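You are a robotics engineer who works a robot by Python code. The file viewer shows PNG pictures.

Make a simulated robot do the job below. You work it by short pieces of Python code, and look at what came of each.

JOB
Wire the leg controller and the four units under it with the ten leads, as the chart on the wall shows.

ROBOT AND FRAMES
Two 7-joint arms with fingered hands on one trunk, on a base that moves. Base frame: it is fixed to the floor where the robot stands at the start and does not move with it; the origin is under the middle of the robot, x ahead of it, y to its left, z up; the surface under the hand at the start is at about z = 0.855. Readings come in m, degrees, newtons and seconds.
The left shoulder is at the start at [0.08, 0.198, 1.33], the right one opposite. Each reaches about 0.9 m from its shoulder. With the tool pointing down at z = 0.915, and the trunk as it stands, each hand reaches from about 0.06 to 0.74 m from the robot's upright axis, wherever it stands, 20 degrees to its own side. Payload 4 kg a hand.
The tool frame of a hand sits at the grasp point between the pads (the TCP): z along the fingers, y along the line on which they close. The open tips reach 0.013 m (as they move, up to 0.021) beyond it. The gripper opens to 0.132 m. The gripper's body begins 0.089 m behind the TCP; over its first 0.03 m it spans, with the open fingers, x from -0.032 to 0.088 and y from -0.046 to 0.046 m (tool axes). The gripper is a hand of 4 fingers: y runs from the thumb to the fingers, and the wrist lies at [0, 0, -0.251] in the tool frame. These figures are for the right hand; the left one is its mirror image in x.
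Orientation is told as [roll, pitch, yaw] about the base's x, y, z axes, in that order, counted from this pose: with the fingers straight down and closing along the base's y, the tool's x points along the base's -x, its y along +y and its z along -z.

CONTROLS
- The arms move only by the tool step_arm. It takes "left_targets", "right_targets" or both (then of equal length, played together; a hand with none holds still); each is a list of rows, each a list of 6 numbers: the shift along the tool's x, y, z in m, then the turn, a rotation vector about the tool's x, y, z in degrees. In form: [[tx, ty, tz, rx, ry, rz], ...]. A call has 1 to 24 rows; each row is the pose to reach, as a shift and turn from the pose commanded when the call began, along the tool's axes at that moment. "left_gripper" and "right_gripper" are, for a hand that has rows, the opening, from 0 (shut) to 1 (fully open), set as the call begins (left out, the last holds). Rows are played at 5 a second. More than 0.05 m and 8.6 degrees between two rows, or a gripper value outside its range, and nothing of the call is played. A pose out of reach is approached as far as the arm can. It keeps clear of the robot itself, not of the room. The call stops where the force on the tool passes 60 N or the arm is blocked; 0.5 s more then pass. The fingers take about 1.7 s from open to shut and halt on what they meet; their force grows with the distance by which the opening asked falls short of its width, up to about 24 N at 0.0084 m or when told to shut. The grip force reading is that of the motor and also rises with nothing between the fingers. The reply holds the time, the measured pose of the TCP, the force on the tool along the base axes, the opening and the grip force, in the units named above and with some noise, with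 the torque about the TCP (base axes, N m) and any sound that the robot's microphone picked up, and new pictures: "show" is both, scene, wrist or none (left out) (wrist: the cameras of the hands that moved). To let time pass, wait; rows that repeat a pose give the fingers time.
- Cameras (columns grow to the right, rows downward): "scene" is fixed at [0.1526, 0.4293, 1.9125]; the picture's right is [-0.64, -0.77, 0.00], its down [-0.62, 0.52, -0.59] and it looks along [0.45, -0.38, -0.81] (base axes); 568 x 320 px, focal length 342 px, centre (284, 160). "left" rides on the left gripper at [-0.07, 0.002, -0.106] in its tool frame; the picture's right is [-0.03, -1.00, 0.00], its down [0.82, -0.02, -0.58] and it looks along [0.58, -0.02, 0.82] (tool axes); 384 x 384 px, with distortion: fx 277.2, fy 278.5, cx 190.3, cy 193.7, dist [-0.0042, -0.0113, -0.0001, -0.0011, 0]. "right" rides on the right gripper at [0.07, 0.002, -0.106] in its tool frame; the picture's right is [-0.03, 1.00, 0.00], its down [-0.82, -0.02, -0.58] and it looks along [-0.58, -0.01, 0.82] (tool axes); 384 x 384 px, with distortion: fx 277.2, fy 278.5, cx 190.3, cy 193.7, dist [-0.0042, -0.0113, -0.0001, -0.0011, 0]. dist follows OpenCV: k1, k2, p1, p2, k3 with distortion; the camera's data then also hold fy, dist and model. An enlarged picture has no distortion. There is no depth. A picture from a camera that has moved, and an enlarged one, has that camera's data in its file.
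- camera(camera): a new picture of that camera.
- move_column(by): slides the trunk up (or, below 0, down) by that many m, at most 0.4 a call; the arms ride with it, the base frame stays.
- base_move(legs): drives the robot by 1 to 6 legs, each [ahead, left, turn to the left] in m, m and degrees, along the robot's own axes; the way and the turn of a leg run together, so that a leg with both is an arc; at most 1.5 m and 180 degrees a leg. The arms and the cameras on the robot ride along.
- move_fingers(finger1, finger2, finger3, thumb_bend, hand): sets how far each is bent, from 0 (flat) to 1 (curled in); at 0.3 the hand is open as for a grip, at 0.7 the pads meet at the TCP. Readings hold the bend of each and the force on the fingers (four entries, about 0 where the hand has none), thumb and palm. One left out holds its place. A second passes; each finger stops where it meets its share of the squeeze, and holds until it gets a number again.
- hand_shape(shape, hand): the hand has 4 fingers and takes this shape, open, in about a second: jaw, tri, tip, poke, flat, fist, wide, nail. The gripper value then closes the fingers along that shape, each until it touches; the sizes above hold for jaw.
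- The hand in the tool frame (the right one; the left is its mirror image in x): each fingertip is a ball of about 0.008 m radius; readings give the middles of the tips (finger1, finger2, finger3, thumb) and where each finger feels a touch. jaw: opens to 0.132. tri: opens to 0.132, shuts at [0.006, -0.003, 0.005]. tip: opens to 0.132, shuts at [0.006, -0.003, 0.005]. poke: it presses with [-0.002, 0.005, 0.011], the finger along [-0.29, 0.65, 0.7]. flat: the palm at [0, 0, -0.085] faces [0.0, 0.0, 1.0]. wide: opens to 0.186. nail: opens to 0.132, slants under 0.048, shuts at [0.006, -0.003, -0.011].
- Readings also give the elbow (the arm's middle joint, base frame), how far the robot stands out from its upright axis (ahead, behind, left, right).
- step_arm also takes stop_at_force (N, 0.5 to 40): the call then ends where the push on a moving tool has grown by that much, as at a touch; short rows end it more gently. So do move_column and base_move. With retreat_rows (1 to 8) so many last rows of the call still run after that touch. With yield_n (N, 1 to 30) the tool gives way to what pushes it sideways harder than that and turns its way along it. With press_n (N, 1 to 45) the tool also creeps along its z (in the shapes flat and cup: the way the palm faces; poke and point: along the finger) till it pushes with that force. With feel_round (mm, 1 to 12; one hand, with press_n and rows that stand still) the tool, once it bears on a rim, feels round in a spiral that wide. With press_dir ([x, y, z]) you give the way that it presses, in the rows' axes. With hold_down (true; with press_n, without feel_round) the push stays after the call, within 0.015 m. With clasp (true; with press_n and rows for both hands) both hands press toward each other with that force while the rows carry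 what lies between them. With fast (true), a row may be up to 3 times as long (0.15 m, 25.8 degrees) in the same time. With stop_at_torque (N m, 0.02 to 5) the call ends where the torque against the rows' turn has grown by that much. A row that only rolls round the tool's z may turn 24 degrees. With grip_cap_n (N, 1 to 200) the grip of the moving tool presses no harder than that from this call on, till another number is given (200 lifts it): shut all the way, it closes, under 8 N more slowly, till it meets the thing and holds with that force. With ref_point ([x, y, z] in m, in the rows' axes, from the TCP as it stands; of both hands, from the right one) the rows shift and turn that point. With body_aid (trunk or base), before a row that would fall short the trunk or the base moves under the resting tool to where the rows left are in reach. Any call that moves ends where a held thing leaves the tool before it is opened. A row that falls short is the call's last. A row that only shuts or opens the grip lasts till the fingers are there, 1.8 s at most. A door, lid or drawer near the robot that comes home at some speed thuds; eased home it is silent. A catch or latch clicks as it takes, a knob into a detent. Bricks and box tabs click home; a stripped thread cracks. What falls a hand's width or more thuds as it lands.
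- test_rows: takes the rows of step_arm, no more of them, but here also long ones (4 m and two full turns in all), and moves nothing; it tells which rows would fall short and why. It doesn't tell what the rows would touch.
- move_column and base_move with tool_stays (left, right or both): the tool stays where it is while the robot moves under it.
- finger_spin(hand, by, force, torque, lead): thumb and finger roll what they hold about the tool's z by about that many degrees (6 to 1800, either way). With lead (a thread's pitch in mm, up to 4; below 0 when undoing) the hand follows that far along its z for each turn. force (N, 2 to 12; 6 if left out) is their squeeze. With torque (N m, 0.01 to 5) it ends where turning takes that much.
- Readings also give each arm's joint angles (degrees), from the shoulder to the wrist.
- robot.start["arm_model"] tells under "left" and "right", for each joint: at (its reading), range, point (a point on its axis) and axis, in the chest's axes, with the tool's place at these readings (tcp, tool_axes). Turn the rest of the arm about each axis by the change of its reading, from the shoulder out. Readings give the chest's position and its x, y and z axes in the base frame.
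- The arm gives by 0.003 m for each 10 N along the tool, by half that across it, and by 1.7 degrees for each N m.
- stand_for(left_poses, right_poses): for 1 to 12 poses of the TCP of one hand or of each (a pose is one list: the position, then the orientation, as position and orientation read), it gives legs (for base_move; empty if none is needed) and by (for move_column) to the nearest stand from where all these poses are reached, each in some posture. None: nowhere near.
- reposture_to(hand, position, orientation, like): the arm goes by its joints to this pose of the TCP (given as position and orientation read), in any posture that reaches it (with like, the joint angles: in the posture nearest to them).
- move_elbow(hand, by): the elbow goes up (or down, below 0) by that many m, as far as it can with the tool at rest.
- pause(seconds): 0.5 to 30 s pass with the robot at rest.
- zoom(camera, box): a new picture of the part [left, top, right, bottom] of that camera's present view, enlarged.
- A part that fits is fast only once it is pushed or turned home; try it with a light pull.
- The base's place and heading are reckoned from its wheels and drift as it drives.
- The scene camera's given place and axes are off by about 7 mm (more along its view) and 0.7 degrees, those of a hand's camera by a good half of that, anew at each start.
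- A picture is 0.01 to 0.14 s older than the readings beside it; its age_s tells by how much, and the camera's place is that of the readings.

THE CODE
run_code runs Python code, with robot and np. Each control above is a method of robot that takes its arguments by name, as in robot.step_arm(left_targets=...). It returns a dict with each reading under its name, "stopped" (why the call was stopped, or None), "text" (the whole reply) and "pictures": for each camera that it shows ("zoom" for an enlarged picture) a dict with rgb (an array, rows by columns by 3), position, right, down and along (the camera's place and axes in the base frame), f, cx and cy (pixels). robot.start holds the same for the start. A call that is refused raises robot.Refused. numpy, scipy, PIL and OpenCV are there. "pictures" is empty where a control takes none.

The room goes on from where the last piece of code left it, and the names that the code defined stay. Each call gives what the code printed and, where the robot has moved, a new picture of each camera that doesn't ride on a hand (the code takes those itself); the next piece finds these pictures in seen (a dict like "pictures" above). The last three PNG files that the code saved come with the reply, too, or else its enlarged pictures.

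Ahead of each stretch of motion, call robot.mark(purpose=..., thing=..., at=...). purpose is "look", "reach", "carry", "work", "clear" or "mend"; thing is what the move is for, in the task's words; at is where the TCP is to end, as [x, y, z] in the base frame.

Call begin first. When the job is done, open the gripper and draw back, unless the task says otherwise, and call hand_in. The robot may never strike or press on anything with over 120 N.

Request:
begin()

```text
The code runs in /workdir/runs/start0.
clock: 0.0
left_position: [0.362, 0.4768, 0.9859]
left_orientation: [0.2, 0.0, -0.1]
left_contact_force: [-0.9, 0.6, -0.3]
left_ft_torque: [0.0, -0.04, -0.02]
left_opening: 0.1319
left_finger_force: 0.1
left_shape: jaw
left_bend: [0.3, 0.3, 0.3, 0.3]
left_finger forces: [0.0, 0.1, 0.0, 0.1, 0.0, 0.0]
left_fingertips: [[-0.0176, 0.074, 0.0046], [0.0179, 0.0738, 0.0056], [0.018, -0.0736, 0.005], [-0.0175, -0.0743, 0.0051]]
left_joint angles: [45.0, -19.6, 82.4, 55.4, 105.9, 163.9, 150.8]
left_elbow: [0.157, 0.2737, 1.1269]
right_position: [0.546, -0.6045, 0.9855]
right_orientation: [0.0, 0.1, 0.0]
right_contact_force: [0.6, -0.5, 0.5]
right_ft_torque: [-0.01, -0.01, 0.01]
right_opening: 0.1321
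right_finger_force: 0.1
right_shape: jaw
right_bend: [0.3, 0.3, 0.3, 0.3]
right_finger forces: [0.0, 0.0, 0.1, 0.0, 0.0, 0.0]
right_fingertips: [[0.0192, 0.0744, 0.005], [-0.0178, 0.0739, 0.0056], [-0.018, -0.0742, 0.0059], [0.0176, -0.0746, 0.0053]]
right_joint angles: [41.2, 64.5, -7.7, 48.1, 131.5, 132.4, 0.2]
right_elbow: [0.3109, -0.4025, 1.1943]
trunk travel left (down, up): [-0.739, 0.101]
robot x, y, heading: [0.0004, -0.0025, 0.0]
stands out: [0.599, 0.275, 0.56, 0.687]
chest position: [0.0033, -0.0017, 1.3292]
chest axes: [[1.0, 0.0, -0.0023], [0.0, 1.0, 0.0007], [0.0023, -0.0007, 1.0]]
at 0 s; pictures: scene
```

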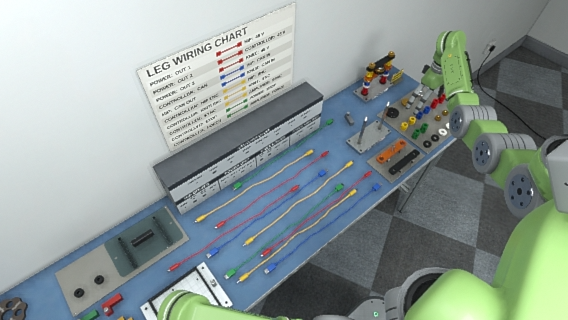

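```python
from PIL import Image
print(robot.start.keys())
def save(p,name):
    Image.fromarray(np.asarray(p['rgb']).astype(np.uint8)).save(name)
r=robot.zoom(camera='scene',box=[130,0,310,160]); p=r['pictures']['zoom']; print(p['rgb'].shape,{k:v for k,v in p.items() if k!='rgb'}); save(p,'a.png')
r=robot.zoom(camera='scene',box=[150,80,340,220]); p=r['pictures']['zoom']; save(p,'b.png')
r=robot.zoom(camera='scene',box=[160,110,400,300]); p=r['pictures']['zoom']; save(p,'c.png')
print(robot.start['arm_model'])
```

```text
dict_keys(['stopped', 'text', 'clock', 'left_position', 'left_orientation', 'left_contact_force', 'left_ft_torque', 'left_opening', 'left_finger_force', 'left_shape', 'left_bend', 'left_finger forces', 'left_fingertips', 'left_joint angles', 'left_elbow', 'right_position', 'right_orientation', 'right_contact_force', 'right_ft_torque', 'right_opening', 'right_finger_force', 'right_shape', 'right_bend', 'right_finger forces', 'right_fingertips', 'right_joint angles', 'right_elbow', 'trunk travel left (down, up)', 'robot x, y, heading', 'stands out', 'chest position', 'chest axes', 'pictures', 'arm_model'])
(320, 568, 3) {'position': array([0.1526, 0.4293, 1.9125]), 'right': array([-0.6424, -0.7664,  0.    ]), 'down': array([-0.6175,  0.5176, -0.5924]), 'along': array([ 0.454 , -0.3805, -0.8057]), 'f': 684.8, 'cx': 412.0, 'cy': 320.0, 'age_s': 0.041}
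{'left': {'at': [44.98, -19.65, 82.4, 55.38, 105.86, 163.89, 150.84], 'range': [[-107.0, 107.0], [-66.0, 124.0], [-26.0, 95.0], [2.0, 147.0], [-164.0, 164.0], [-164.0, 164.0], [-172.0, 172.0]], 'point': [[0.0767, 0.1985, 0.1002], [0.0769, 0.1985, 0.0002], [0.0374, 0.1584, -0.158], [0.1547, 0.2756, -0.2027], [0.2276, 0.3485, -0.1883], [0.3568, 0.4779, -0.0903], [0.3571, 0.4779, -0.1603]], 'axis': [[-0.0023, 0.0007, 1.0], [0.7069, -0.7073, 0.0021], [0.7069, -0.7073, 0.0021], [0.7069, -0.7073, 0.0021], [-0.6227, -0.6237, -0.4725], [-0.7582, -0.4217, 0.4973], [-0.004, 0.0004, 1.0]], 'slides': [False, False, False, False, False, False, False], 'tcp': [0.3578, 0.4778, -0.3416], 'tool_axes': [[-1.0, 0.0, -0.004], [0.0, 1.0, -0.0004], [0.004, -0.0004, -1.0]]}, 'right': {'at': [41.22, 64.45, -7.73, 48.13, 131.48, 132.37, 0.23], 'range': [[-107.0, 107.0], [-66.0, 124.0], [-26.0, 95.0], [2.0, 147.0], [-164.0, 164.0], [-164.0, 164.0], [-172.0, 172.0]], 'point': [[0.0767, -0.1965, 0.1005], [0.0769, -0.1966, 0.0005], [0.1911, -0.2965, -0.0716], [0.3117, -0.4021, -0.1333], [0.3897, -0.4703, -0.1429], [0.5404, -0.6024, -0.0893], [0.5407, -0.6025, -0.1593]], 'axis': [[0.0023, -0.0007, -1.0], [-0.6589, -0.7522, -0.001], [-0.6589, -0.7522, -0.001], [-0.6589, -0.7522, -0.001], [0.7265, -0.6367, 0.2583], [0.8678, 0.003, -0.4969], [0.0037, -0.0008, -1.0]], 'slides': [False, False, False, False, False, False, False], 'tcp': [0.5413, -0.6026, -0.3406], 'tool_axes': [[-1.0, 0.0001, -0.0037], [0.0001, 1.0, -0.0008], [0.0037, -0.0008, -1.0]]}}
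at 0 s; pictures: a.png, b.png, c.png
```

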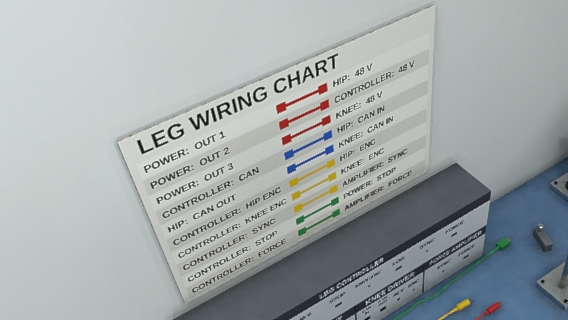

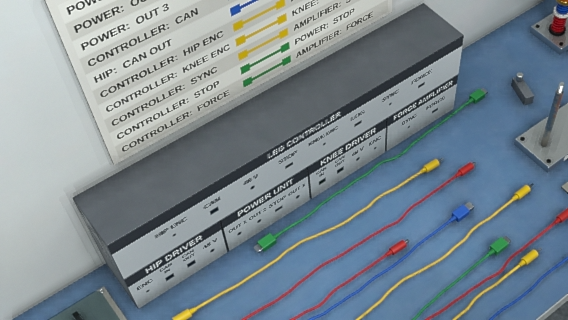

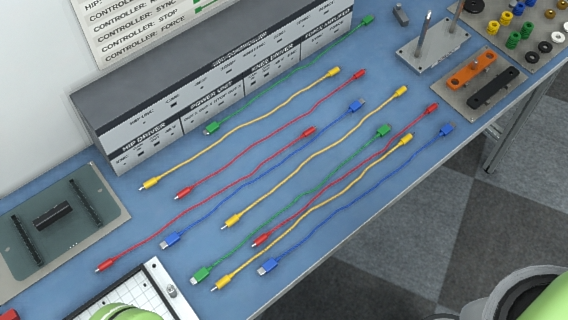

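```python
import cv2
def stitch(cam,x0,y0,nx,ny,w,h):
    rows=[]
    for j in range(ny):
        row=[]
        for i in range(nx):
            r=robot.zoom(camera=cam,box=[x0+i*w,y0+j*h,x0+(i+1)*w,y0+(j+1)*h]); p=r['pictures']['zoom']
            row.append(np.asarray(p['rgb']))
            if i==0 and j==0: p0=p
        rows.append(np.hstack(row))
    q={k:v for k,v in p0.items() if k!='rgb'}; q['rgb']=np.vstack(rows)
    return q
w=568/6;h=320/6
S=stitch('scene',130,0,3,6,w,h)
print(S['rgb'].shape,{k:v for k,v in S.items() if k!='rgb'})
Image.fromarray(S['rgb'][0:960,0:1100]).save('a.png')
Image.fromarray(S['rgb'][450:1350,100:1300]).save('b.png')
Image.fromarray(S['rgb'][700:1800,150:1650]).save('c.png')
```

```text
(1920, 1704, 3) {'position': array([0.1526, 0.4293, 1.9125]), 'right': array([-0.6424, -0.7664,  0.    ]), 'down': array([-0.6175,  0.5176, -0.5924]), 'along': array([ 0.454 , -0.3805, -0.8057]), 'f': 2053.8, 'cx': 923.7, 'cy': 959.7, 'age_s': 0.041}
at 0 s; pictures: a.png, b.png, c.png
```

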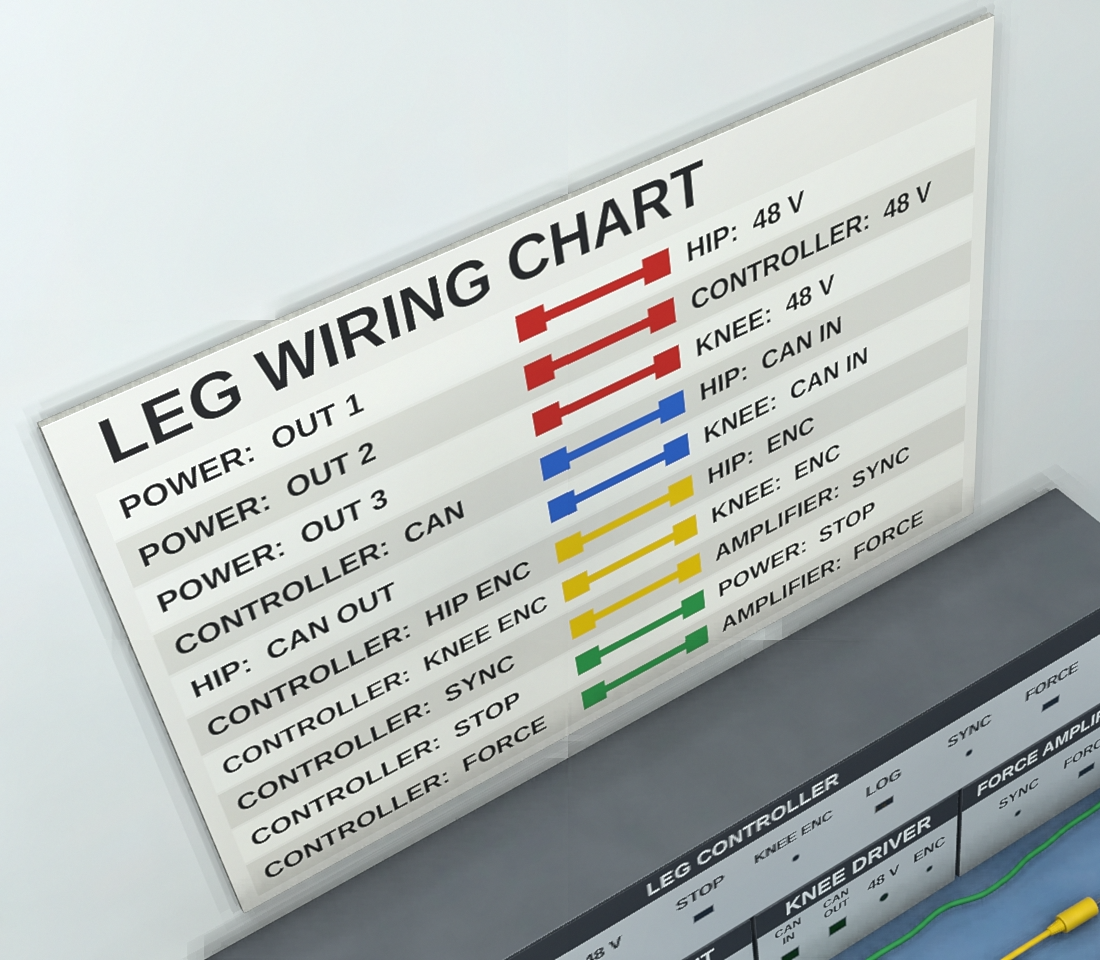

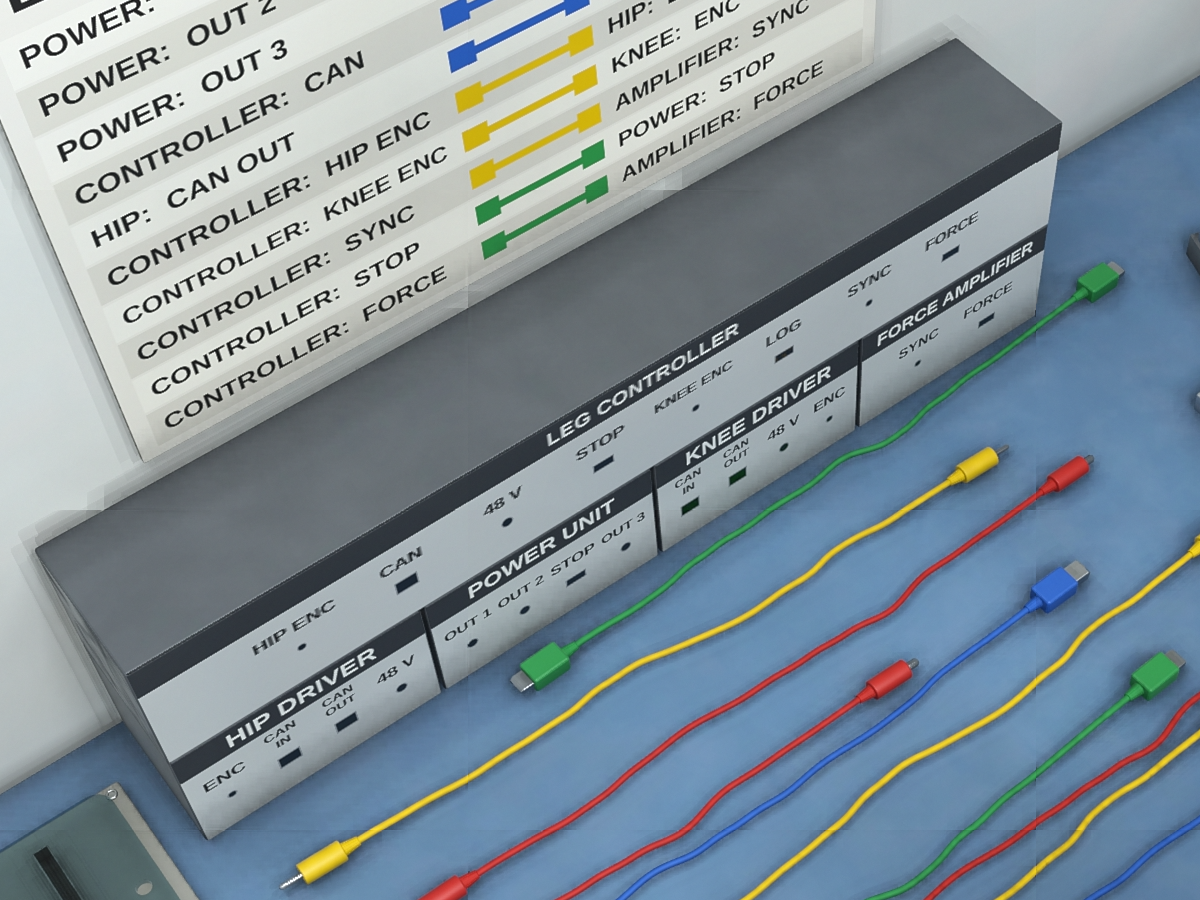

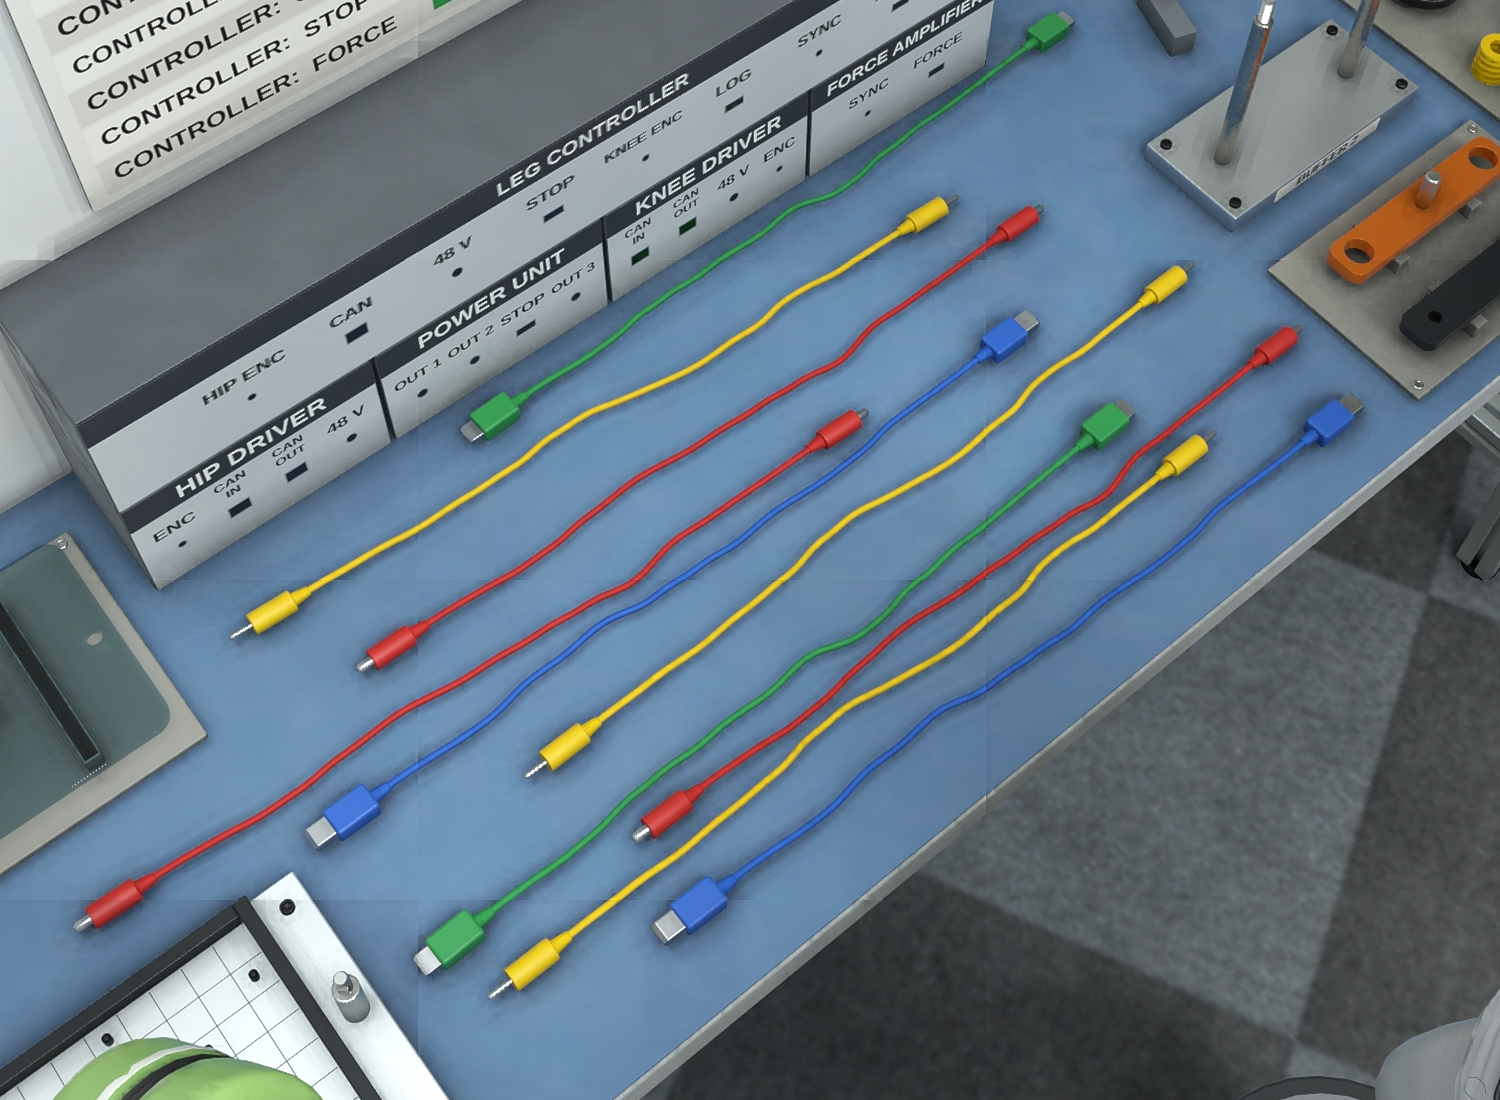

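```python
def ray(p,u,v):
    d=np.array(p['along'])+np.array(p['right'])*(u-p['cx'])/p['f']+np.array(p['down'])*(v-p['cy'])/p.get('fy',p['f'])
    return np.array(p['position']),d/np.linalg.norm(d)
def onz(p,u,v,z):
    o,d=ray(p,u,v); return o+d*(z-o[2])/d[2]
def onplane(p,u,v,P,n):
    o,d=ray(p,u,v); return o+d*np.dot(np.array(P)-o,n)/np.dot(d,n)
def proj(p,X):
    d=np.array(X)-np.array(p['position']); z=d@np.array(p['along'])
    return np.array([p['cx']+p['f']*(d@np.array(p['right']))/z,p['cy']+p.get('fy',p['f'])*(d@np.array(p['down']))/z])
np.set_printoptions(precision=4,suppress=True,linewidth=150)
A=onz(S,208+100,838+450,0.855);B=onz(S,1036+100,315+450,0.855);print(A,B)
n=np.cross(B-A,[0,0,1]);n/=np.linalg.norm(n);print(n)
socks={'c_hipenc':(302,647),'c_can':(407,583),'c_48':(507,522),'c_stop':(603,464),'c_kneeenc':(696,408),'c_log':(784,355),'c_sync':(869,303),'c_force':(951,254),
'h_enc':(233,794),'h_canin':(290,757),'h_canout':(346,722),'h_48':(401,688),'p_1':(472,643),'p_2':(525,610),'p_stop':(576,578),'p_3':(626,546),
'k_canin':(690,506),'k_canout':(737,476),'k_48':(784,447),'k_enc':(829,418),'a_sync':(918,363),'a_force':(986,321),'topL':(128,675),'topR':(1061,122)}
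for k,(u,v) in socks.items(): print(k,onplane(S,u+100,v+450,A,n))
plugs={'G1L':(495,414),'G1R':(1049,34),'Y1L':(272,612),'Y1R':(927,214),'R1L':(392,647),'R1R':(1020,224),'R2L':(113,903),'R2R':(840,429),'B1L':(352,812),'B1R':(1004,339),'Y2L':(565,746),'Y2R':(1165,284),'G2L':(456,938),'G2R':(1104,426),'R3L':(668,812),'R3R':(1276,345),'Y3L':(532,965),'Y3R':(1186,455),'B2L':(698,905),'B2R':(1330,421)}
for k,(u,v) in plugs.items(): print(k,onz(S,u+150,v+700,0.862))
print('edge',onz(S,615+150,1098+700,0.855),onz(S,1498+150,375+700,0.855))
L=robot.camera(camera='left')['pictures']['left'];R=robot.camera(camera='right')['pictures']['right']
print({k:v for k,v in L.items() if k!='rgb'})
Image.fromarray(np.hstack([L['rgb'],R['rgb']])).resize((1536,768)).save('a.png')
```

```text
[0.7961 0.3494 0.855 ] [ 0.782  -0.2885  0.855 ]
[-0.9998  0.022   0.    ]
c_hipenc [0.7941 0.2609 0.9709]
c_can [0.7927 0.1942 0.9713]
c_48 [0.7912 0.128  0.9718]
c_stop [0.7897 0.0617 0.9718]
c_kneeenc [ 0.7883 -0.0051  0.9716]
c_log [ 0.7868 -0.0711  0.9715]
c_sync [ 0.7854 -0.1373  0.972 ]
c_force [ 0.7839 -0.2038  0.9715]
h_enc [0.7956 0.3265 0.8809]
h_canin [0.7948 0.2895 0.8821]
h_canout [0.7939 0.2525 0.8821]
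h_48 [0.7931 0.2154 0.8817]
p_1 [0.792  0.1661 0.8822]
p_2 [0.7912 0.1284 0.8821]
p_stop [0.7904 0.0912 0.8822]
p_3 [0.7896 0.0539 0.8829]
k_canin [0.7885 0.005  0.8829]
k_canout [ 0.7877 -0.0318  0.8835]
k_48 [ 0.7869 -0.0693  0.8831]
k_enc [ 0.786  -0.106   0.8839]
a_sync [ 0.7844 -0.181   0.8833]
a_force [ 0.7831 -0.2405  0.8827]
topL [0.796  0.3473 1.0296]
topR [ 0.782  -0.2894  1.0326]
G1L [0.7639 0.1357 0.862 ]
G1R [ 0.7707 -0.3368  0.862 ]
Y1L [0.7373 0.3083 0.862 ]
Y1R [ 0.709  -0.1662  0.862 ]
R1L [0.6758 0.2685 0.862 ]
R1R [ 0.6646 -0.2065  0.862 ]
R2L [0.6478 0.4592 0.862 ]
R2R [ 0.6226 -0.0164  0.862 ]
B1L [0.6096 0.3379 0.862 ]
B1R [ 0.6066 -0.1367  0.862 ]
Y2L [0.5669 0.2293 0.862 ]
Y2R [ 0.5718 -0.2434  0.862 ]
G2L [0.5192 0.3338 0.862 ]
G2R [ 0.5226 -0.139   0.862 ]
R3L [0.502  0.2096 0.862 ]
R3R [ 0.4958 -0.2621  0.862 ]
Y3L [0.4832 0.3121 0.862 ]
Y3R [ 0.4771 -0.1619  0.862 ]
B2L [0.453  0.2285 0.862 ]
B2R [ 0.438  -0.2455  0.862 ]
edge [0.4066 0.3182 0.855 ] [ 0.3956 -0.3544  0.855 ]
{'position': array([0.4316, 0.4779, 1.0914]), 'right': array([ 0.0257, -0.9997,  0.0001]), 'down': array([-0.8157, -0.0209,  0.5782]), 'along': array([-0.5779, -0.0149, -0.816 ]), 'f': 277.2, 'cx': 190.3, 'cy': 193.7, 'fy': 278.5, 'dist': array([-0.0042, -0.0113, -0.0001, -0.0011,  0.    ]), 'model': 'radial', 'age_s': 0.037}
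at 0 s; pictures: a.png
```

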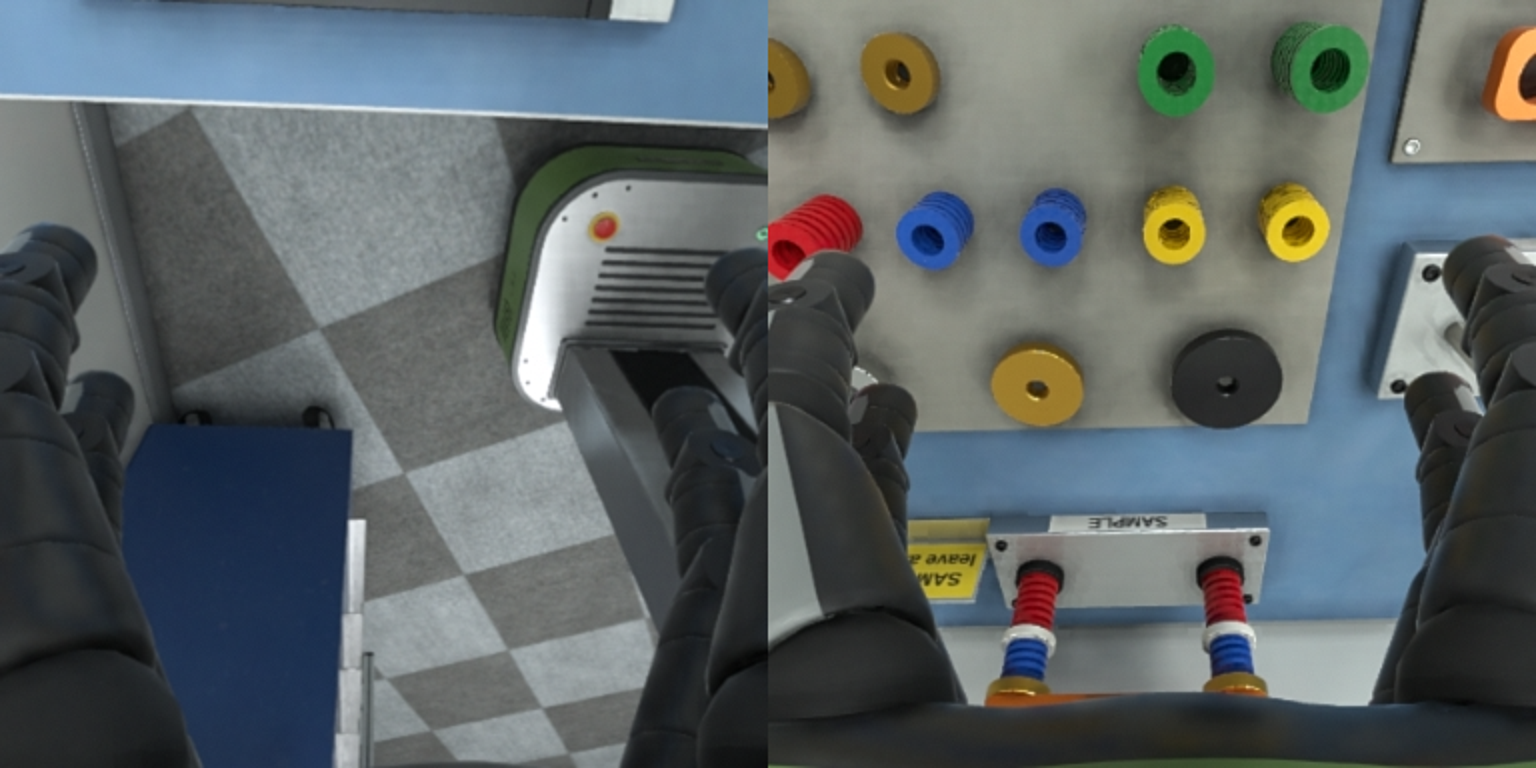

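```python
ims=[]
for b in ([0,100,96,196],[0,160,96,256],[288,100,384,196],[288,160,384,256]):
    p=robot.zoom(camera='left',box=b)['pictures']['zoom']; ims.append(p['rgb'])
print(p['rgb'].shape,{k:v for k,v in p.items() if k!='rgb'})
im=np.vstack([np.hstack([ims[0],ims[2]]),np.hstack([ims[1],ims[3]])])
Image.fromarray((255*(im/255.)**0.6).astype(np.uint8)).save('a.png')
# top-down rectification of plugs
def ortho(p,c,ex,ey,wm,hm,res):
    W=int(wm/res);H=int(hm/res)
    a,b=np.meshgrid((np.arange(W)-W/2)*res,(np.arange(H)-H/2)*res)
    X=np.array(c)+a[...,None]*np.array(ex)+b[...,None]*np.array(ey)
    d=X-p['position']; z=d@p['along']
    u=p['cx']+p['f']*(d@p['right'])/z; v=p['cy']+p.get('fy',p['f'])*(d@p['down'])/z
    return cv2.remap(np.ascontiguousarray(p['rgb']),u.astype(np.float32),v.astype(np.float32),cv2.INTER_CUBIC)
PL={k:onz(S,u+150,v+700,0.862) for k,(u,v) in plugs.items()}
t=[ortho(S,PL[k],[0,-1,0],[-1,0,0],0.07,0.04,0.0002) for k in PL]
Image.fromarray(np.vstack([np.hstack(t[i*4:i*4+4]) for i in range(5)])).save('b.png')
Image.fromarray(ortho(S,[0.79,0.03,0.94],-np.cross([0,0,1],-n),[0,0,-1],0.68,0.2,0.0004)).save('c.png')
```

```text
(384, 384, 3) {'position': array([0.4316, 0.4779, 1.0914]), 'right': array([ 0.0257, -0.9997,  0.0001]), 'down': array([-0.8157, -0.0209,  0.5782]), 'along': array([-0.5779, -0.0149, -0.816 ]), 'f': 1092.8, 'cx': -386.0, 'cy': 135.3, 'age_s': 0.037}
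at 0 s; pictures: a.png, b.png, c.png
```

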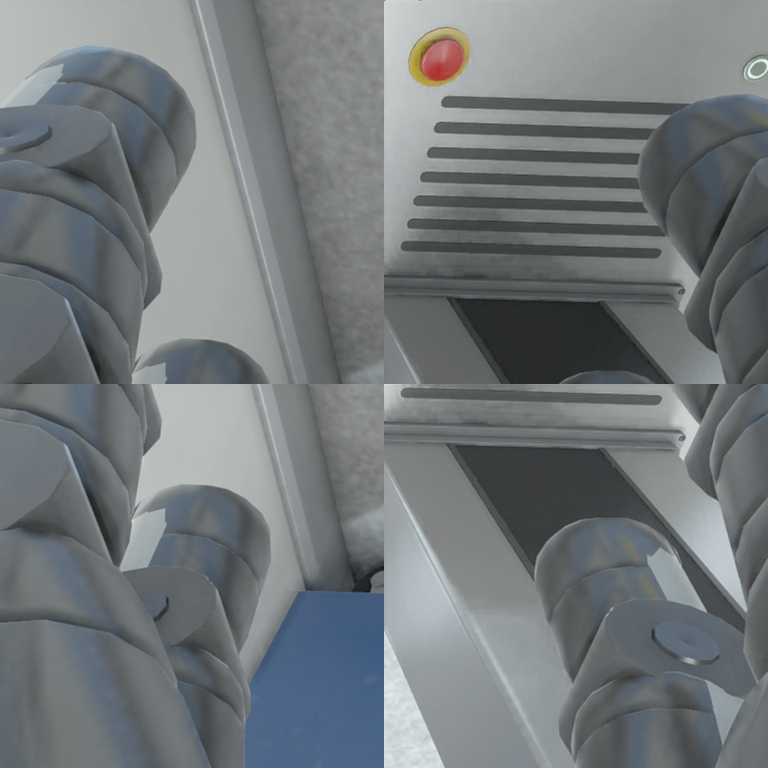

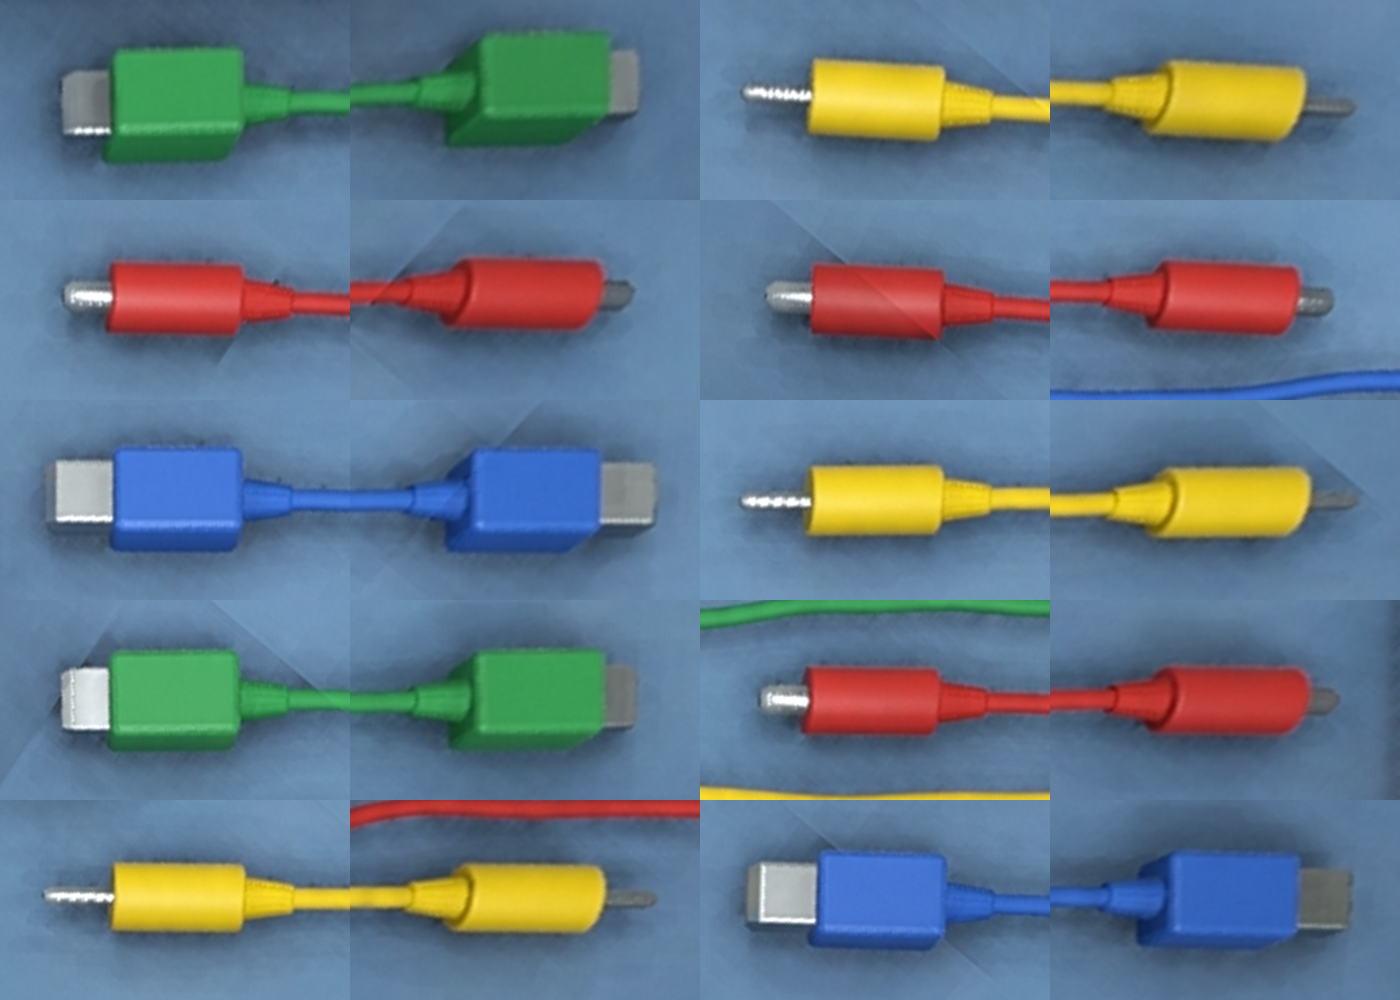

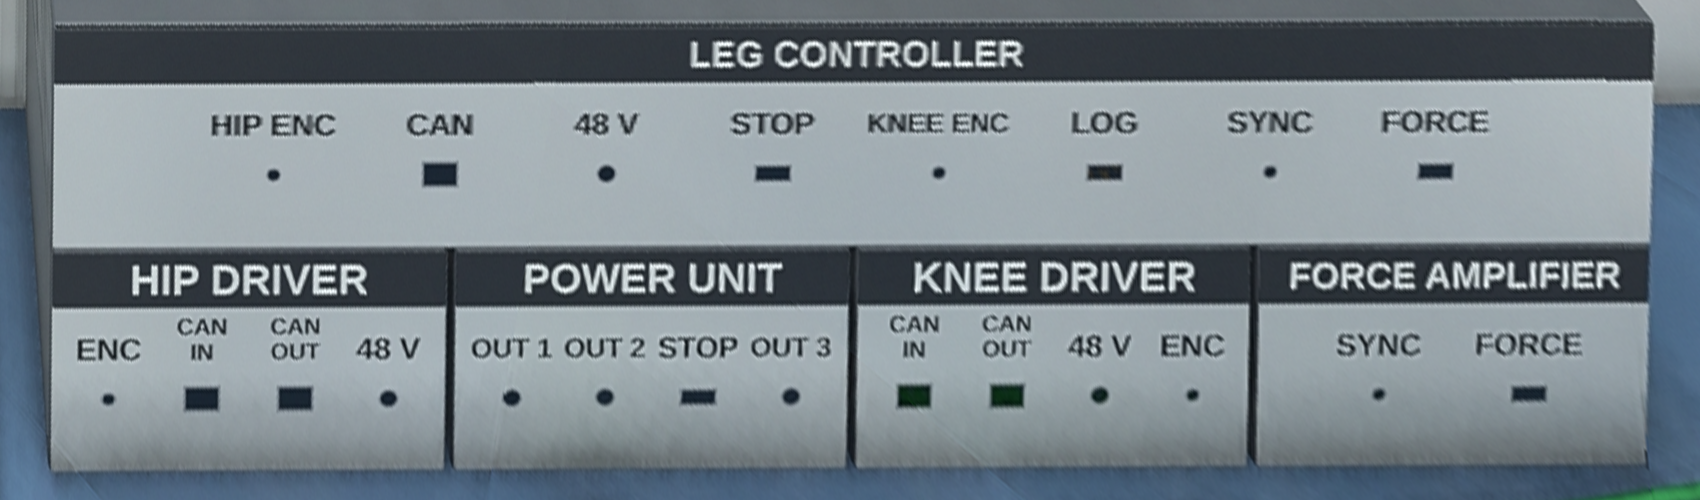

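```python
from scipy.spatial.transform import Rotation as Rot, Slerp
from scipy.optimize import least_squares
AM=robot.start['arm_model']
R0=np.diag([-1.,1,-1])
def Rof(o): return Rot.from_euler('xyz',o,degrees=True).as_matrix()@R0
def Oof(R): return Rot.from_matrix(R@R0.T).as_euler('xyz',degrees=True)
def rv(ax,deg): return Rot.from_rotvec(np.array(ax,float)/np.linalg.norm(ax)*np.radians(deg)).as_matrix()
def fk(hand,q,chest=(0.0033,-0.0017,1.3292)):
    m=AM[hand]; R=np.eye(3); t=np.zeros(3); pts=[]
    for i in range(7):
        P=np.array(m['point'][i]); pts.append(R@P+t+chest)
        Ri=rv(m['axis'][i],q[i]-m['at'][i]); t=t+R@(P-Ri@P); R=R@Ri
    return R@np.array(m['tcp'])+t+chest, R@np.array(m['tool_axes']).T, np.array(pts)
def ik(hand,p,R,q0,chest=(0.0033,-0.0017,1.3292),w=0.002):
    rg=np.array(AM[hand]['range']); q0=np.clip(q0,rg[:,0]+2.1,rg[:,1]-2.1)
    def f(q):
        a,b,_=fk(hand,q,chest)
        return np.r_[(a-p)*1000,np.degrees(Rot.from_matrix(b@R.T).as_rotvec())*3,(q-q0)*w]
    s=least_squares(f,q0,bounds=(rg[:,0]+2,rg[:,1]-2),max_nfev=60)
    return s.x,np.linalg.norm(s.fun[:6])
def Rh(hand,head,a,roll=0):
    # heading of plug axis (deg), tilt a, roll about plug axis
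    R=Rof([0,-a,head]) if hand=='right' else Rof([0,a,180+head])
    f=np.array([np.cos(np.radians(head)),np.sin(np.radians(head)),0])
    return rv(f,roll)@R
QL=np.array(AM['left']['at']);QR=np.array(AM['right']['at'])
rng=np.random.default_rng(0)
def sols(hand,p,R,chest=(0.0033,-0.0017,1.3292),n=10):
    rg=np.array(AM[hand]['range']); out=[]
    for i in range(n):
        q0=rng.uniform(rg[:,0],rg[:,1])*0.8; q0[0]*=0.3
        q,e=ik(hand,np.array(p),R,q0,chest)
        if e<1: out.append(q.round())
    return out
import time;t0=time.time()
for hand,p,hd in [('right',[0.765,-0.2,0.89],0),('right',[0.765,0.1,0.89],0),('right',[0.66,-0.2,0.87],-90),('right',[0.44,-0.24,0.87],-90),('left',[0.765,0.2,0.89],0),('left',[0.66,0.27,0.87],90)]:
    print(hand,p,hd)
    for s in sols(hand,p,Rh(hand,hd,38),n=8): print('  ',s)
print(time.time()-t0)
```

```text
right [0.765, -0.2, 0.89] 0
   [  0.  28.  18.  51. 161.  69.  71.]
   [  0.  20.  46.  21.  16. -58. -75.]
   [  0.  24.  29.  41.  18. -66. -72.]
   [  0.  27.  19.  50.  19. -69. -71.]
   [  0.  43. -16.  72.  20. -72. -70.]
right [0.765, 0.1, 0.89] 0
right [0.66, -0.2, 0.87] -90
right [0.44, -0.24, 0.87] -90
   [ -17.    1.   12.   95.   25. -154.   67.]
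   [-17.   3.   7.  98.  73. 155. 116.]
   [-17.  -2.  17.  92.  76. 153. 118.]
   [ -17.   -5.   25.   87.   22. -150.   65.]
   [ -17.  -12.   37.   78.   19. -146.   63.]
   [ -17.  -13.   40.   76.   19. -145.   63.]
left [0.765, 0.2, 0.89] 0
   [  0.  23.  30.  40.  18. -65. -73.]
   [  0.  21.  40.  28.  17. -61. -74.]
   [  0.  47. -24.  76. 160.  72.  70.]
   [  0.  22.  55.   4.  13. -50. -77.]
   [  0.  33.   5.  61.  20. -71. -71.]
   [  0.  41. -13.  71.  20. -72. -70.]
   [  0.  22.  55.   4.  13. -50. -77.]
left [0.66, 0.27, 0.87] 90
   [ -8.  54.  -2.  27. 109. 105. 159.]
   [  -8.   53.    7.   16.   -7. -101.   46.]
   [ -8.  61. -16.  36. 109. 106. 159.]
   [ -8.  53.   4.  21. 110. 103. 161.]
   [  -8.   54.    1.   24.   -5. -104.   46.]
   [ -8.  58.   8.   4. -10. -95.  47.]
   [ -8.  56.   9.   7.  -9. -96.  47.]
   [  -8.   66.  -24.   37.   -5. -105.   46.]
12.29281497001648
at 0 s; pictures: none, as the robot has not moved
```

```python
def skew(a): return np.array([[0,-a[2],a[1]],[a[2],0,-a[0]],[-a[1],a[0],0]])
MD={}
for hnd in AM:
    m=AM[hnd]; ax=np.array(m['axis']); ax/=np.linalg.norm(ax,axis=1)[:,None]
    U,_,Vt=np.linalg.svd(np.array(m['tool_axes']).T)
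    MD[hnd]=dict(ax=ax,K=[skew(a) for a in ax],K2=[skew(a)@skew(a) for a in ax],P=np.array(m['point']),at=np.array(m['at']),tcp=np.array(m['tcp']),T=U@Vt,rg=np.array(m['range']))
I3=np.eye(3)
def fk2(hand,q,chest):
    m=MD[hand]; R=I3; t=np.array(chest,float); pts=np.zeros((7,3)); axs=np.zeros((7,3)); d=np.radians(q-m['at'])
    for i in range(7):
        P=m['P'][i]; pts[i]=R@P+t; axs[i]=R@m['ax'][i]
        R=R@(I3+np.sin(d[i])*m['K'][i]+(1-np.cos(d[i]))*m['K2'][i]); t=pts[i]-R@P
    return R@m['tcp']+t,R@m['T'],pts,axs
def logR(R):
    v=np.array([R[2,1]-R[1,2],R[0,2]-R[2,0],R[1,0]-R[0,1]])/2; s=np.linalg.norm(v); c=(np.trace(R)-1)/2
    return v*(np.arctan2(s,c)/s) if s>1e-9 else v
def ik2(hand,p,R,q0,chest,it=60,mg=3):
    rg=MD[hand]['rg']; lo=rg[:,0]+mg; hi=rg[:,1]-mg; q=np.clip(np.array(q0,float),lo,hi)
    for k in range(it):
        a,b,pts,axs=fk2(hand,q,chest)
        e=np.r_[p-a,0.25*logR(R@b.T)]
        if np.linalg.norm(e)<3e-4: break
        J=np.vstack([np.cross(axs,a-pts).T,0.25*axs.T])
        for _ in range(2):
            dq=np.degrees(J.T@np.linalg.solve(J@J.T+2e-4*np.eye(6),e))
            bad=((q<=lo)&(dq<0))|((q>=hi)&(dq>0))
            if not bad.any(): break
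            J[:,bad]=0
        mx=np.abs(dq).max()
        if mx>20: dq*=20/mx
        q=np.clip(q+dq,lo,hi)
    return q,np.linalg.norm(e)
qB=np.array([0,25,20,55,19,-69,-71.]);qA=np.array([0,25,20,55,150,69,71.])
a_=38
for bx,dz in [(0.10,0),(0.10,-0.1),(0.15,0),(0.15,-0.1)]:
  ch=np.array([0.0033+bx,-0.0017,1.3292+dz]); print('stand',bx,dz)
  for hand in('right','left'):
    for z in(0.89,0.98):
      for nm,q0 in(('A',qA),('B',qB)):
        ok=[y for y in np.arange(-0.6,0.61,0.05) if ik2(hand,np.array([0.775,y,z]),Rh(hand,0,a_),q0,ch)[1]<1e-3]
        print('  ',hand,z,nm,np.round([min(ok),max(ok)],2) if ok else None,len(ok))
```

```text
stand 0.1 0
   right 0.89 A [-0.25  0.2 ] 10
   right 0.89 B [-0.6  0.2] 17
   right 0.98 A [-0.35  0.25] 13
   right 0.98 B [-0.6   0.25] 18
   left 0.89 A [-0.2   0.25] 10
   left 0.89 B [-0.2  0.6] 17
   left 0.98 A [-0.25  0.35] 13
   left 0.98 B [-0.25  0.6 ] 18
stand 0.1 -0.1
   right 0.89 A [-0.35  0.25] 13
   right 0.89 B [-0.6   0.25] 18
   right 0.98 A [-0.45  0.25] 15
   right 0.98 B [-0.6   0.25] 18
   left 0.89 A [-0.25  0.35] 13
   left 0.89 B [-0.25  0.6 ] 18
   left 0.98 A [-0.25  0.45] 15
   left 0.98 B [-0.25  0.6 ] 18
stand 0.15 0
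   right 0.89 A [-0.25  0.25] 11
   right 0.89 B [-0.6   0.25] 18
   right 0.98 A [-0.4   0.25] 14
   right 0.98 B [-0.6   0.25] 18
   left 0.89 A [-0.25  0.25] 11
   left 0.89 B [-0.25  0.6 ] 18
   left 0.98 A [-0.25  0.4 ] 14
   left 0.98 B [-0.25  0.6 ] 18
stand 0.15 -0.1
   right 0.89 A [-0.4   0.25] 14
   right 0.89 B [-0.6   0.25] 18
   right 0.98 A [-0.5  0.3] 17
   right 0.98 B [-0.6  0.3] 19
   left 0.89 A [-0.3  0.4] 15
   left 0.89 B [-0.3  0.6] 19
   left 0.98 A [-0.3  0.5] 17
   left 0.98 B [-0.3  0.6] 19
at 0 s; pictures: none, as the robot has not moved
```

```python
def track(hand,p1,h1,ch,q0,a=38,p0=None):
    y0=(0.2 if hand=='left' else -0.2)+ch[1]
    p0=np.array([0.7,y0,0.95]); q=q0
    for s in np.linspace(0,1,7):
        q,e=ik2(hand,p0+(p1-p0)*s,Rh(hand,h1*s,a),q,ch,it=40)
    return q,e
for bx,by,dz in [(0.12,-0.08,-0.05),(0.12,0.12,-0.05)]:
  ch=np.array([0.0033+bx,by,1.3292+dz]); print('stand',bx,by,dz)
  for k in PL:
    hand='left' if k[-1]=='L' else 'right'
    o=[]
    for nm,q0 in(('A',qA),('B',qB)):
        q,e=track(hand,PL[k]+[0,0,0.008],90 if hand=='left' else -90,ch,q0); o.append((nm,q.round(),round(e*1000,1)))
    print(k,*o)
```

```text
stand 0.12 -0.08 -0.05
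G1L ('A', array([-14.,  43.,  13.,  36.,  99., 124., 146.]), np.float64(0.0)) ('B', array([ -14.,   41.,   21.,   28.,    5., -122.,   53.]), np.float64(0.0))
G1R ('A', array([ -9.,  42.,  14.,  37., 101., 121., 144.]), np.float64(0.0)) ('B', array([  -9.,   40.,   21.,   30.,    3., -119.,   47.]), np.float64(0.0))
Y1L ('A', array([  4.,  28.,  23.,  49., 102., 117., 132.]), np.float64(0.3)) ('B', array([   4.,   26.,   28.,   44.,    0., -116.,   30.]), np.float64(0.3))
Y1R ('A', array([-28.,  40.,  17.,  37.,  90., 140., 146.]), np.float64(0.0)) ('B', array([ -28.,   37.,   26.,   27.,   16., -136.,   73.]), np.float64(0.0))
R1L ('A', array([ -1.,  10.,  33.,  63.,  94., 129., 124.]), np.float64(0.1)) ('B', array([  -1.,    8.,   39.,   58.,    6., -128.,   37.]), np.float64(0.1))
R1R ('A', array([-26.,  19.,  33.,  49.,  79., 152., 131.]), np.float64(0.1)) ('B', array([ -26.,   16.,   42.,   40.,   23., -147.,   75.]), np.float64(0.0))
R2L ('A', array([ 23.,  14.,  29.,  63., 110., 109., 118.]), np.float64(0.2)) ('B', array([  23.,   12.,   33.,   60.,   -0., -108.,    7.]), np.float64(0.2))
R2R ('A', array([-45.,  50.,   6.,  34.,  85., 155., 152.]), np.float64(0.1)) ('B', array([ -45.,   47.,   21.,   16.,   28., -143.,   97.]), np.float64(0.3))
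B1L ('A', array([  9.,  -3.,  38.,  76.,  97., 126., 116.]), np.float64(0.1)) ('B', array([   9.,   -5.,   42.,   72.,    5., -124.,   24.]), np.float64(0.1))
B1R ('A', array([-36.,  10.,  52.,  35.,  76., 160., 135.]), np.float64(0.1)) ('B', array([ -36.,   10.,   53.,   33.,   35., -158.,   95.]), np.float64(0.0))
Y2L ('A', array([ -7., -15.,  46.,  81.,  82., 144., 115.]), np.float64(0.1)) ('B', array([  -7.,  -18.,   51.,   77.,   15., -142.,   48.]), np.float64(0.1))
Y2R ('A', array([-27., -13.,  61.,  56.,  71., 161., 122.]), np.float64(0.0)) ('B', array([ -27.,  -13.,   62.,   55.,   33., -160.,   84.]), np.float64(0.0))
G2L ('A', array([ 11., -22.,  42.,  93.,  96., 128., 111.]), np.float64(0.1)) ('B', array([  11.,  -24.,   47.,   90.,    7., -126.,   22.]), np.float64(0.1))
G2R ('A', array([-42., -14.,  83.,  24.,  80., 159., 144.]), np.float64(0.0)) ('B', array([ -42.,  -14.,   82.,   25.,   40., -161.,  105.]), np.float64(0.0))
R3L ('A', array([-12., -30.,  51.,  90.,  76., 151., 113.]), np.float64(0.1)) ('B', array([ -12.,  -33.,   56.,   86.,   19., -148.,   57.]), np.float64(0.1))
R3R ('A', array([-30., -39.,  80.,  59.,  74., 159., 128.]), np.float64(0.0)) ('B', array([ -30.,  -38.,   78.,   61.,   35., -161.,   89.]), np.float64(0.0))
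Y3L ('A', array([  8., -30.,  44., 100.,  94., 130., 112.]), np.float64(0.1)) ('B', array([   8.,  -33.,   48.,   97.,    7., -129.,   26.]), np.float64(0.1))
Y3R ('A', array([-44., -31.,  92.,  31.,  79., 161., 144.]), np.float64(4.7)) ('B', array([ -44.,  -31.,   92.,   31.,   42., -161.,  107.]), np.float64(4.7))
B2L ('A', array([-10., -40.,  50., 101.,  79., 148., 114.]), np.float64(0.1)) ('B', array([ -10.,  -43.,   55.,   97.,   17., -145.,   53.]), np.float64(0.1))
B2R ('A', array([-38., -55.,  92.,  59.,  75., 161., 137.]), np.float64(1.1)) ('B', array([ -38.,  -55.,   92.,   59.,   38., -161.,  100.]), np.float64(1.1))
stand 0.12 0.12 -0.05
G1L ('A', array([-31.,  84., -22.,   9., 116., 108., 169.]), np.float64(41.5)) ('B', array([ -31.,   80.,  -17.,   10.,    4., -111.,   69.]), np.float64(38.0))
G1R ('A', array([ 10.,  43.,  12.,  37., 110., 103., 138.]), np.float64(0.1)) ('B', array([  10.,   42.,   17.,   32.,   -6., -102.,   23.]), np.float64(0.1))
Y1L ('A', array([-17.,  35.,  19.,  41.,  94., 132., 142.]), np.float64(0.0)) ('B', array([ -17.,   33.,   27.,   33.,    9., -129.,   58.]), np.float64(0.0))
Y1R ('A', array([ -7.,  20.,  29.,  54.,  93., 131., 130.]), np.float64(0.1)) ('B', array([  -7.,   18.,   35.,   48.,    8., -129.,   46.]), np.float64(0.1))
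R1L ('A', array([-23.,  20.,  32.,  49.,  82., 148., 131.]), np.float64(0.1)) ('B', array([ -23.,   17.,   40.,   41.,   20., -144.,   71.]), np.float64(0.3))
R1R ('A', array([ -3.,   7.,  35.,  64.,  92., 133., 123.]), np.float64(0.1)) ('B', array([  -3.,    5.,   41.,   60.,    8., -131.,   40.]), np.float64(0.1))
R2L ('A', array([ -2.,   3.,  37.,  68.,  91., 133., 121.]), np.float64(0.1)) ('B', array([  -2.,    1.,   42.,   63.,    9., -131.,   39.]), np.float64(0.1))
R2R ('A', array([-27.,   6.,  44.,  54.,  71., 161., 122.]), np.float64(0.1)) ('B', array([ -27.,    3.,   52.,   46.,   28., -154.,   80.]), np.float64(0.0))
B1L ('A', array([-18.,  -3.,  45.,  66.,  75., 153., 118.]), np.float64(0.1)) ('B', array([ -18.,   -6.,   51.,   60.,   22., -150.,   66.]), np.float64(0.2))
B1R ('A', array([-13.,  -6.,  44.,  70.,  79., 148., 118.]), np.float64(0.1)) ('B', array([ -13.,   -8.,   50.,   66.,   18., -145.,   57.]), np.float64(0.1))
Y2L ('A', array([-34., -11.,  71.,  37.,  76., 158., 134.]), np.float64(0.0)) ('B', array([ -34.,  -10.,   68.,   40.,   36., -161.,   94.]), np.float64(0.0))
Y2R ('A', array([  2., -13.,  43.,  83.,  90., 135., 115.]), np.float64(0.0)) ('B', array([   2.,  -16.,   47.,   79.,    9., -133.,   34.]), np.float64(0.1))
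G2L ('A', array([-24., -29.,  65.,  71.,  69., 161., 117.]), np.float64(0.0)) ('B', array([ -24.,  -30.,   65.,   70.,   31., -160.,   79.]), np.float64(0.0))
G2R ('A', array([-16., -26.,  53.,  83.,  72., 156., 113.]), np.float64(0.2)) ('B', array([ -16.,  -29.,   58.,   79.,   23., -152.,   64.]), np.float64(0.2))
R3L ('A', array([-41., -26.,  89.,  30.,  78., 160., 142.]), np.float64(0.0)) ('B', array([ -41.,  -26.,   88.,   31.,   40., -161.,  104.]), np.float64(0.0))
R3R ('A', array([  6., -28.,  44.,  97.,  92., 132., 112.]), np.float64(0.1)) ('B', array([   6.,  -31.,   49.,   94.,    8., -131.,   29.]), np.float64(0.1))
Y3L ('A', array([-30., -43.,  81.,  62.,  74., 159., 128.]), np.float64(0.0)) ('B', array([ -30.,  -41.,   78.,   65.,   35., -161.,   88.]), np.float64(0.0))
Y3R ('A', array([-14., -36.,  53.,  93.,  74., 153., 113.]), np.float64(0.1)) ('B', array([ -14.,  -39.,   58.,   90.,   21., -150.,   61.]), np.float64(0.1))
B2L ('A', array([-44., -42.,  92.,  44.,  78., 161., 143.]), np.float64(12.2)) ('B', array([ -44.,  -42.,   92.,   44.,   41., -161.,  106.]), np.float64(12.2))
B2R ('A', array([  3., -40.,  44., 108.,  91., 133., 114.]), np.float64(0.1)) ('B', array([   3.,  -43.,   49.,  104.,    9., -131.,   32.]), np.float64(0.1))
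at 0 s; pictures: none, as the robot has not moved
```

```python
SK={k:onplane(S,u+100,v+450,A,n) for k,(u,v) in socks.items() if not k.startswith('top')}
jobs=[('h_48','p_1'),('c_48','p_2'),('p_3','k_48'),('h_canin','c_can'),('h_canout','k_canin'),('h_enc','c_hipenc'),('c_kneeenc','k_enc'),('c_sync','a_sync'),('p_stop','c_stop'),('c_force','a_force')]
for a in (35,40):
 for bx,by,dz in [(0.08,0.03,0),(0.10,0.03,0),(0.10,0.03,-0.05),(0.12,0.03,0),(0.12,0.03,0.05),(0.14,0.03,0.05)]:
  ch=np.array([0.0033+bx,by,1.3292+dz]); bad=[]
  for k in PL:
    hand='left' if k[-1]=='L' else 'right'
    q,e=track(hand,PL[k]+[0,0,0.008],90 if hand=='left' else -90,ch,qB,a=a)
    if e>1e-3: bad.append((k,int(e*1000)))
  for l,r in jobs:
    for hand,k in(('left',l),('right',r)):
        q,e=track(hand,SK[k]+[-0.015,0,0.008],-1.3,ch,qB,a=a)
        if e>1e-3: bad.append((k,int(e*1000)))
  print(a,bx,by,dz,bad)
```

```text
35 0.08 0.03 0 [('G1L', 42), ('G1R', 13), ('c_hipenc', 9), ('c_force', 1)]
35 0.1 0.03 0 [('G1L', 29)]
35 0.1 0.03 -0.05 [('G1L', 13)]
35 0.12 0.03 0 [('G1L', 13)]
35 0.12 0.03 0.05 [('G1L', 30)]
35 0.14 0.03 0.05 [('G1L', 17)]
40 0.08 0.03 0 [('G1L', 48), ('G1R', 19)]
40 0.1 0.03 0 [('G1L', 37)]
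40 0.1 0.03 -0.05 [('G1L', 26)]
40 0.12 0.03 0 [('G1L', 27)]
40 0.12 0.03 0.05 [('G1L', 41), ('G1R', 4)]
40 0.14 0.03 0.05 [('G1L', 29)]
at 0 s; pictures: none, as the robot has not moved
```

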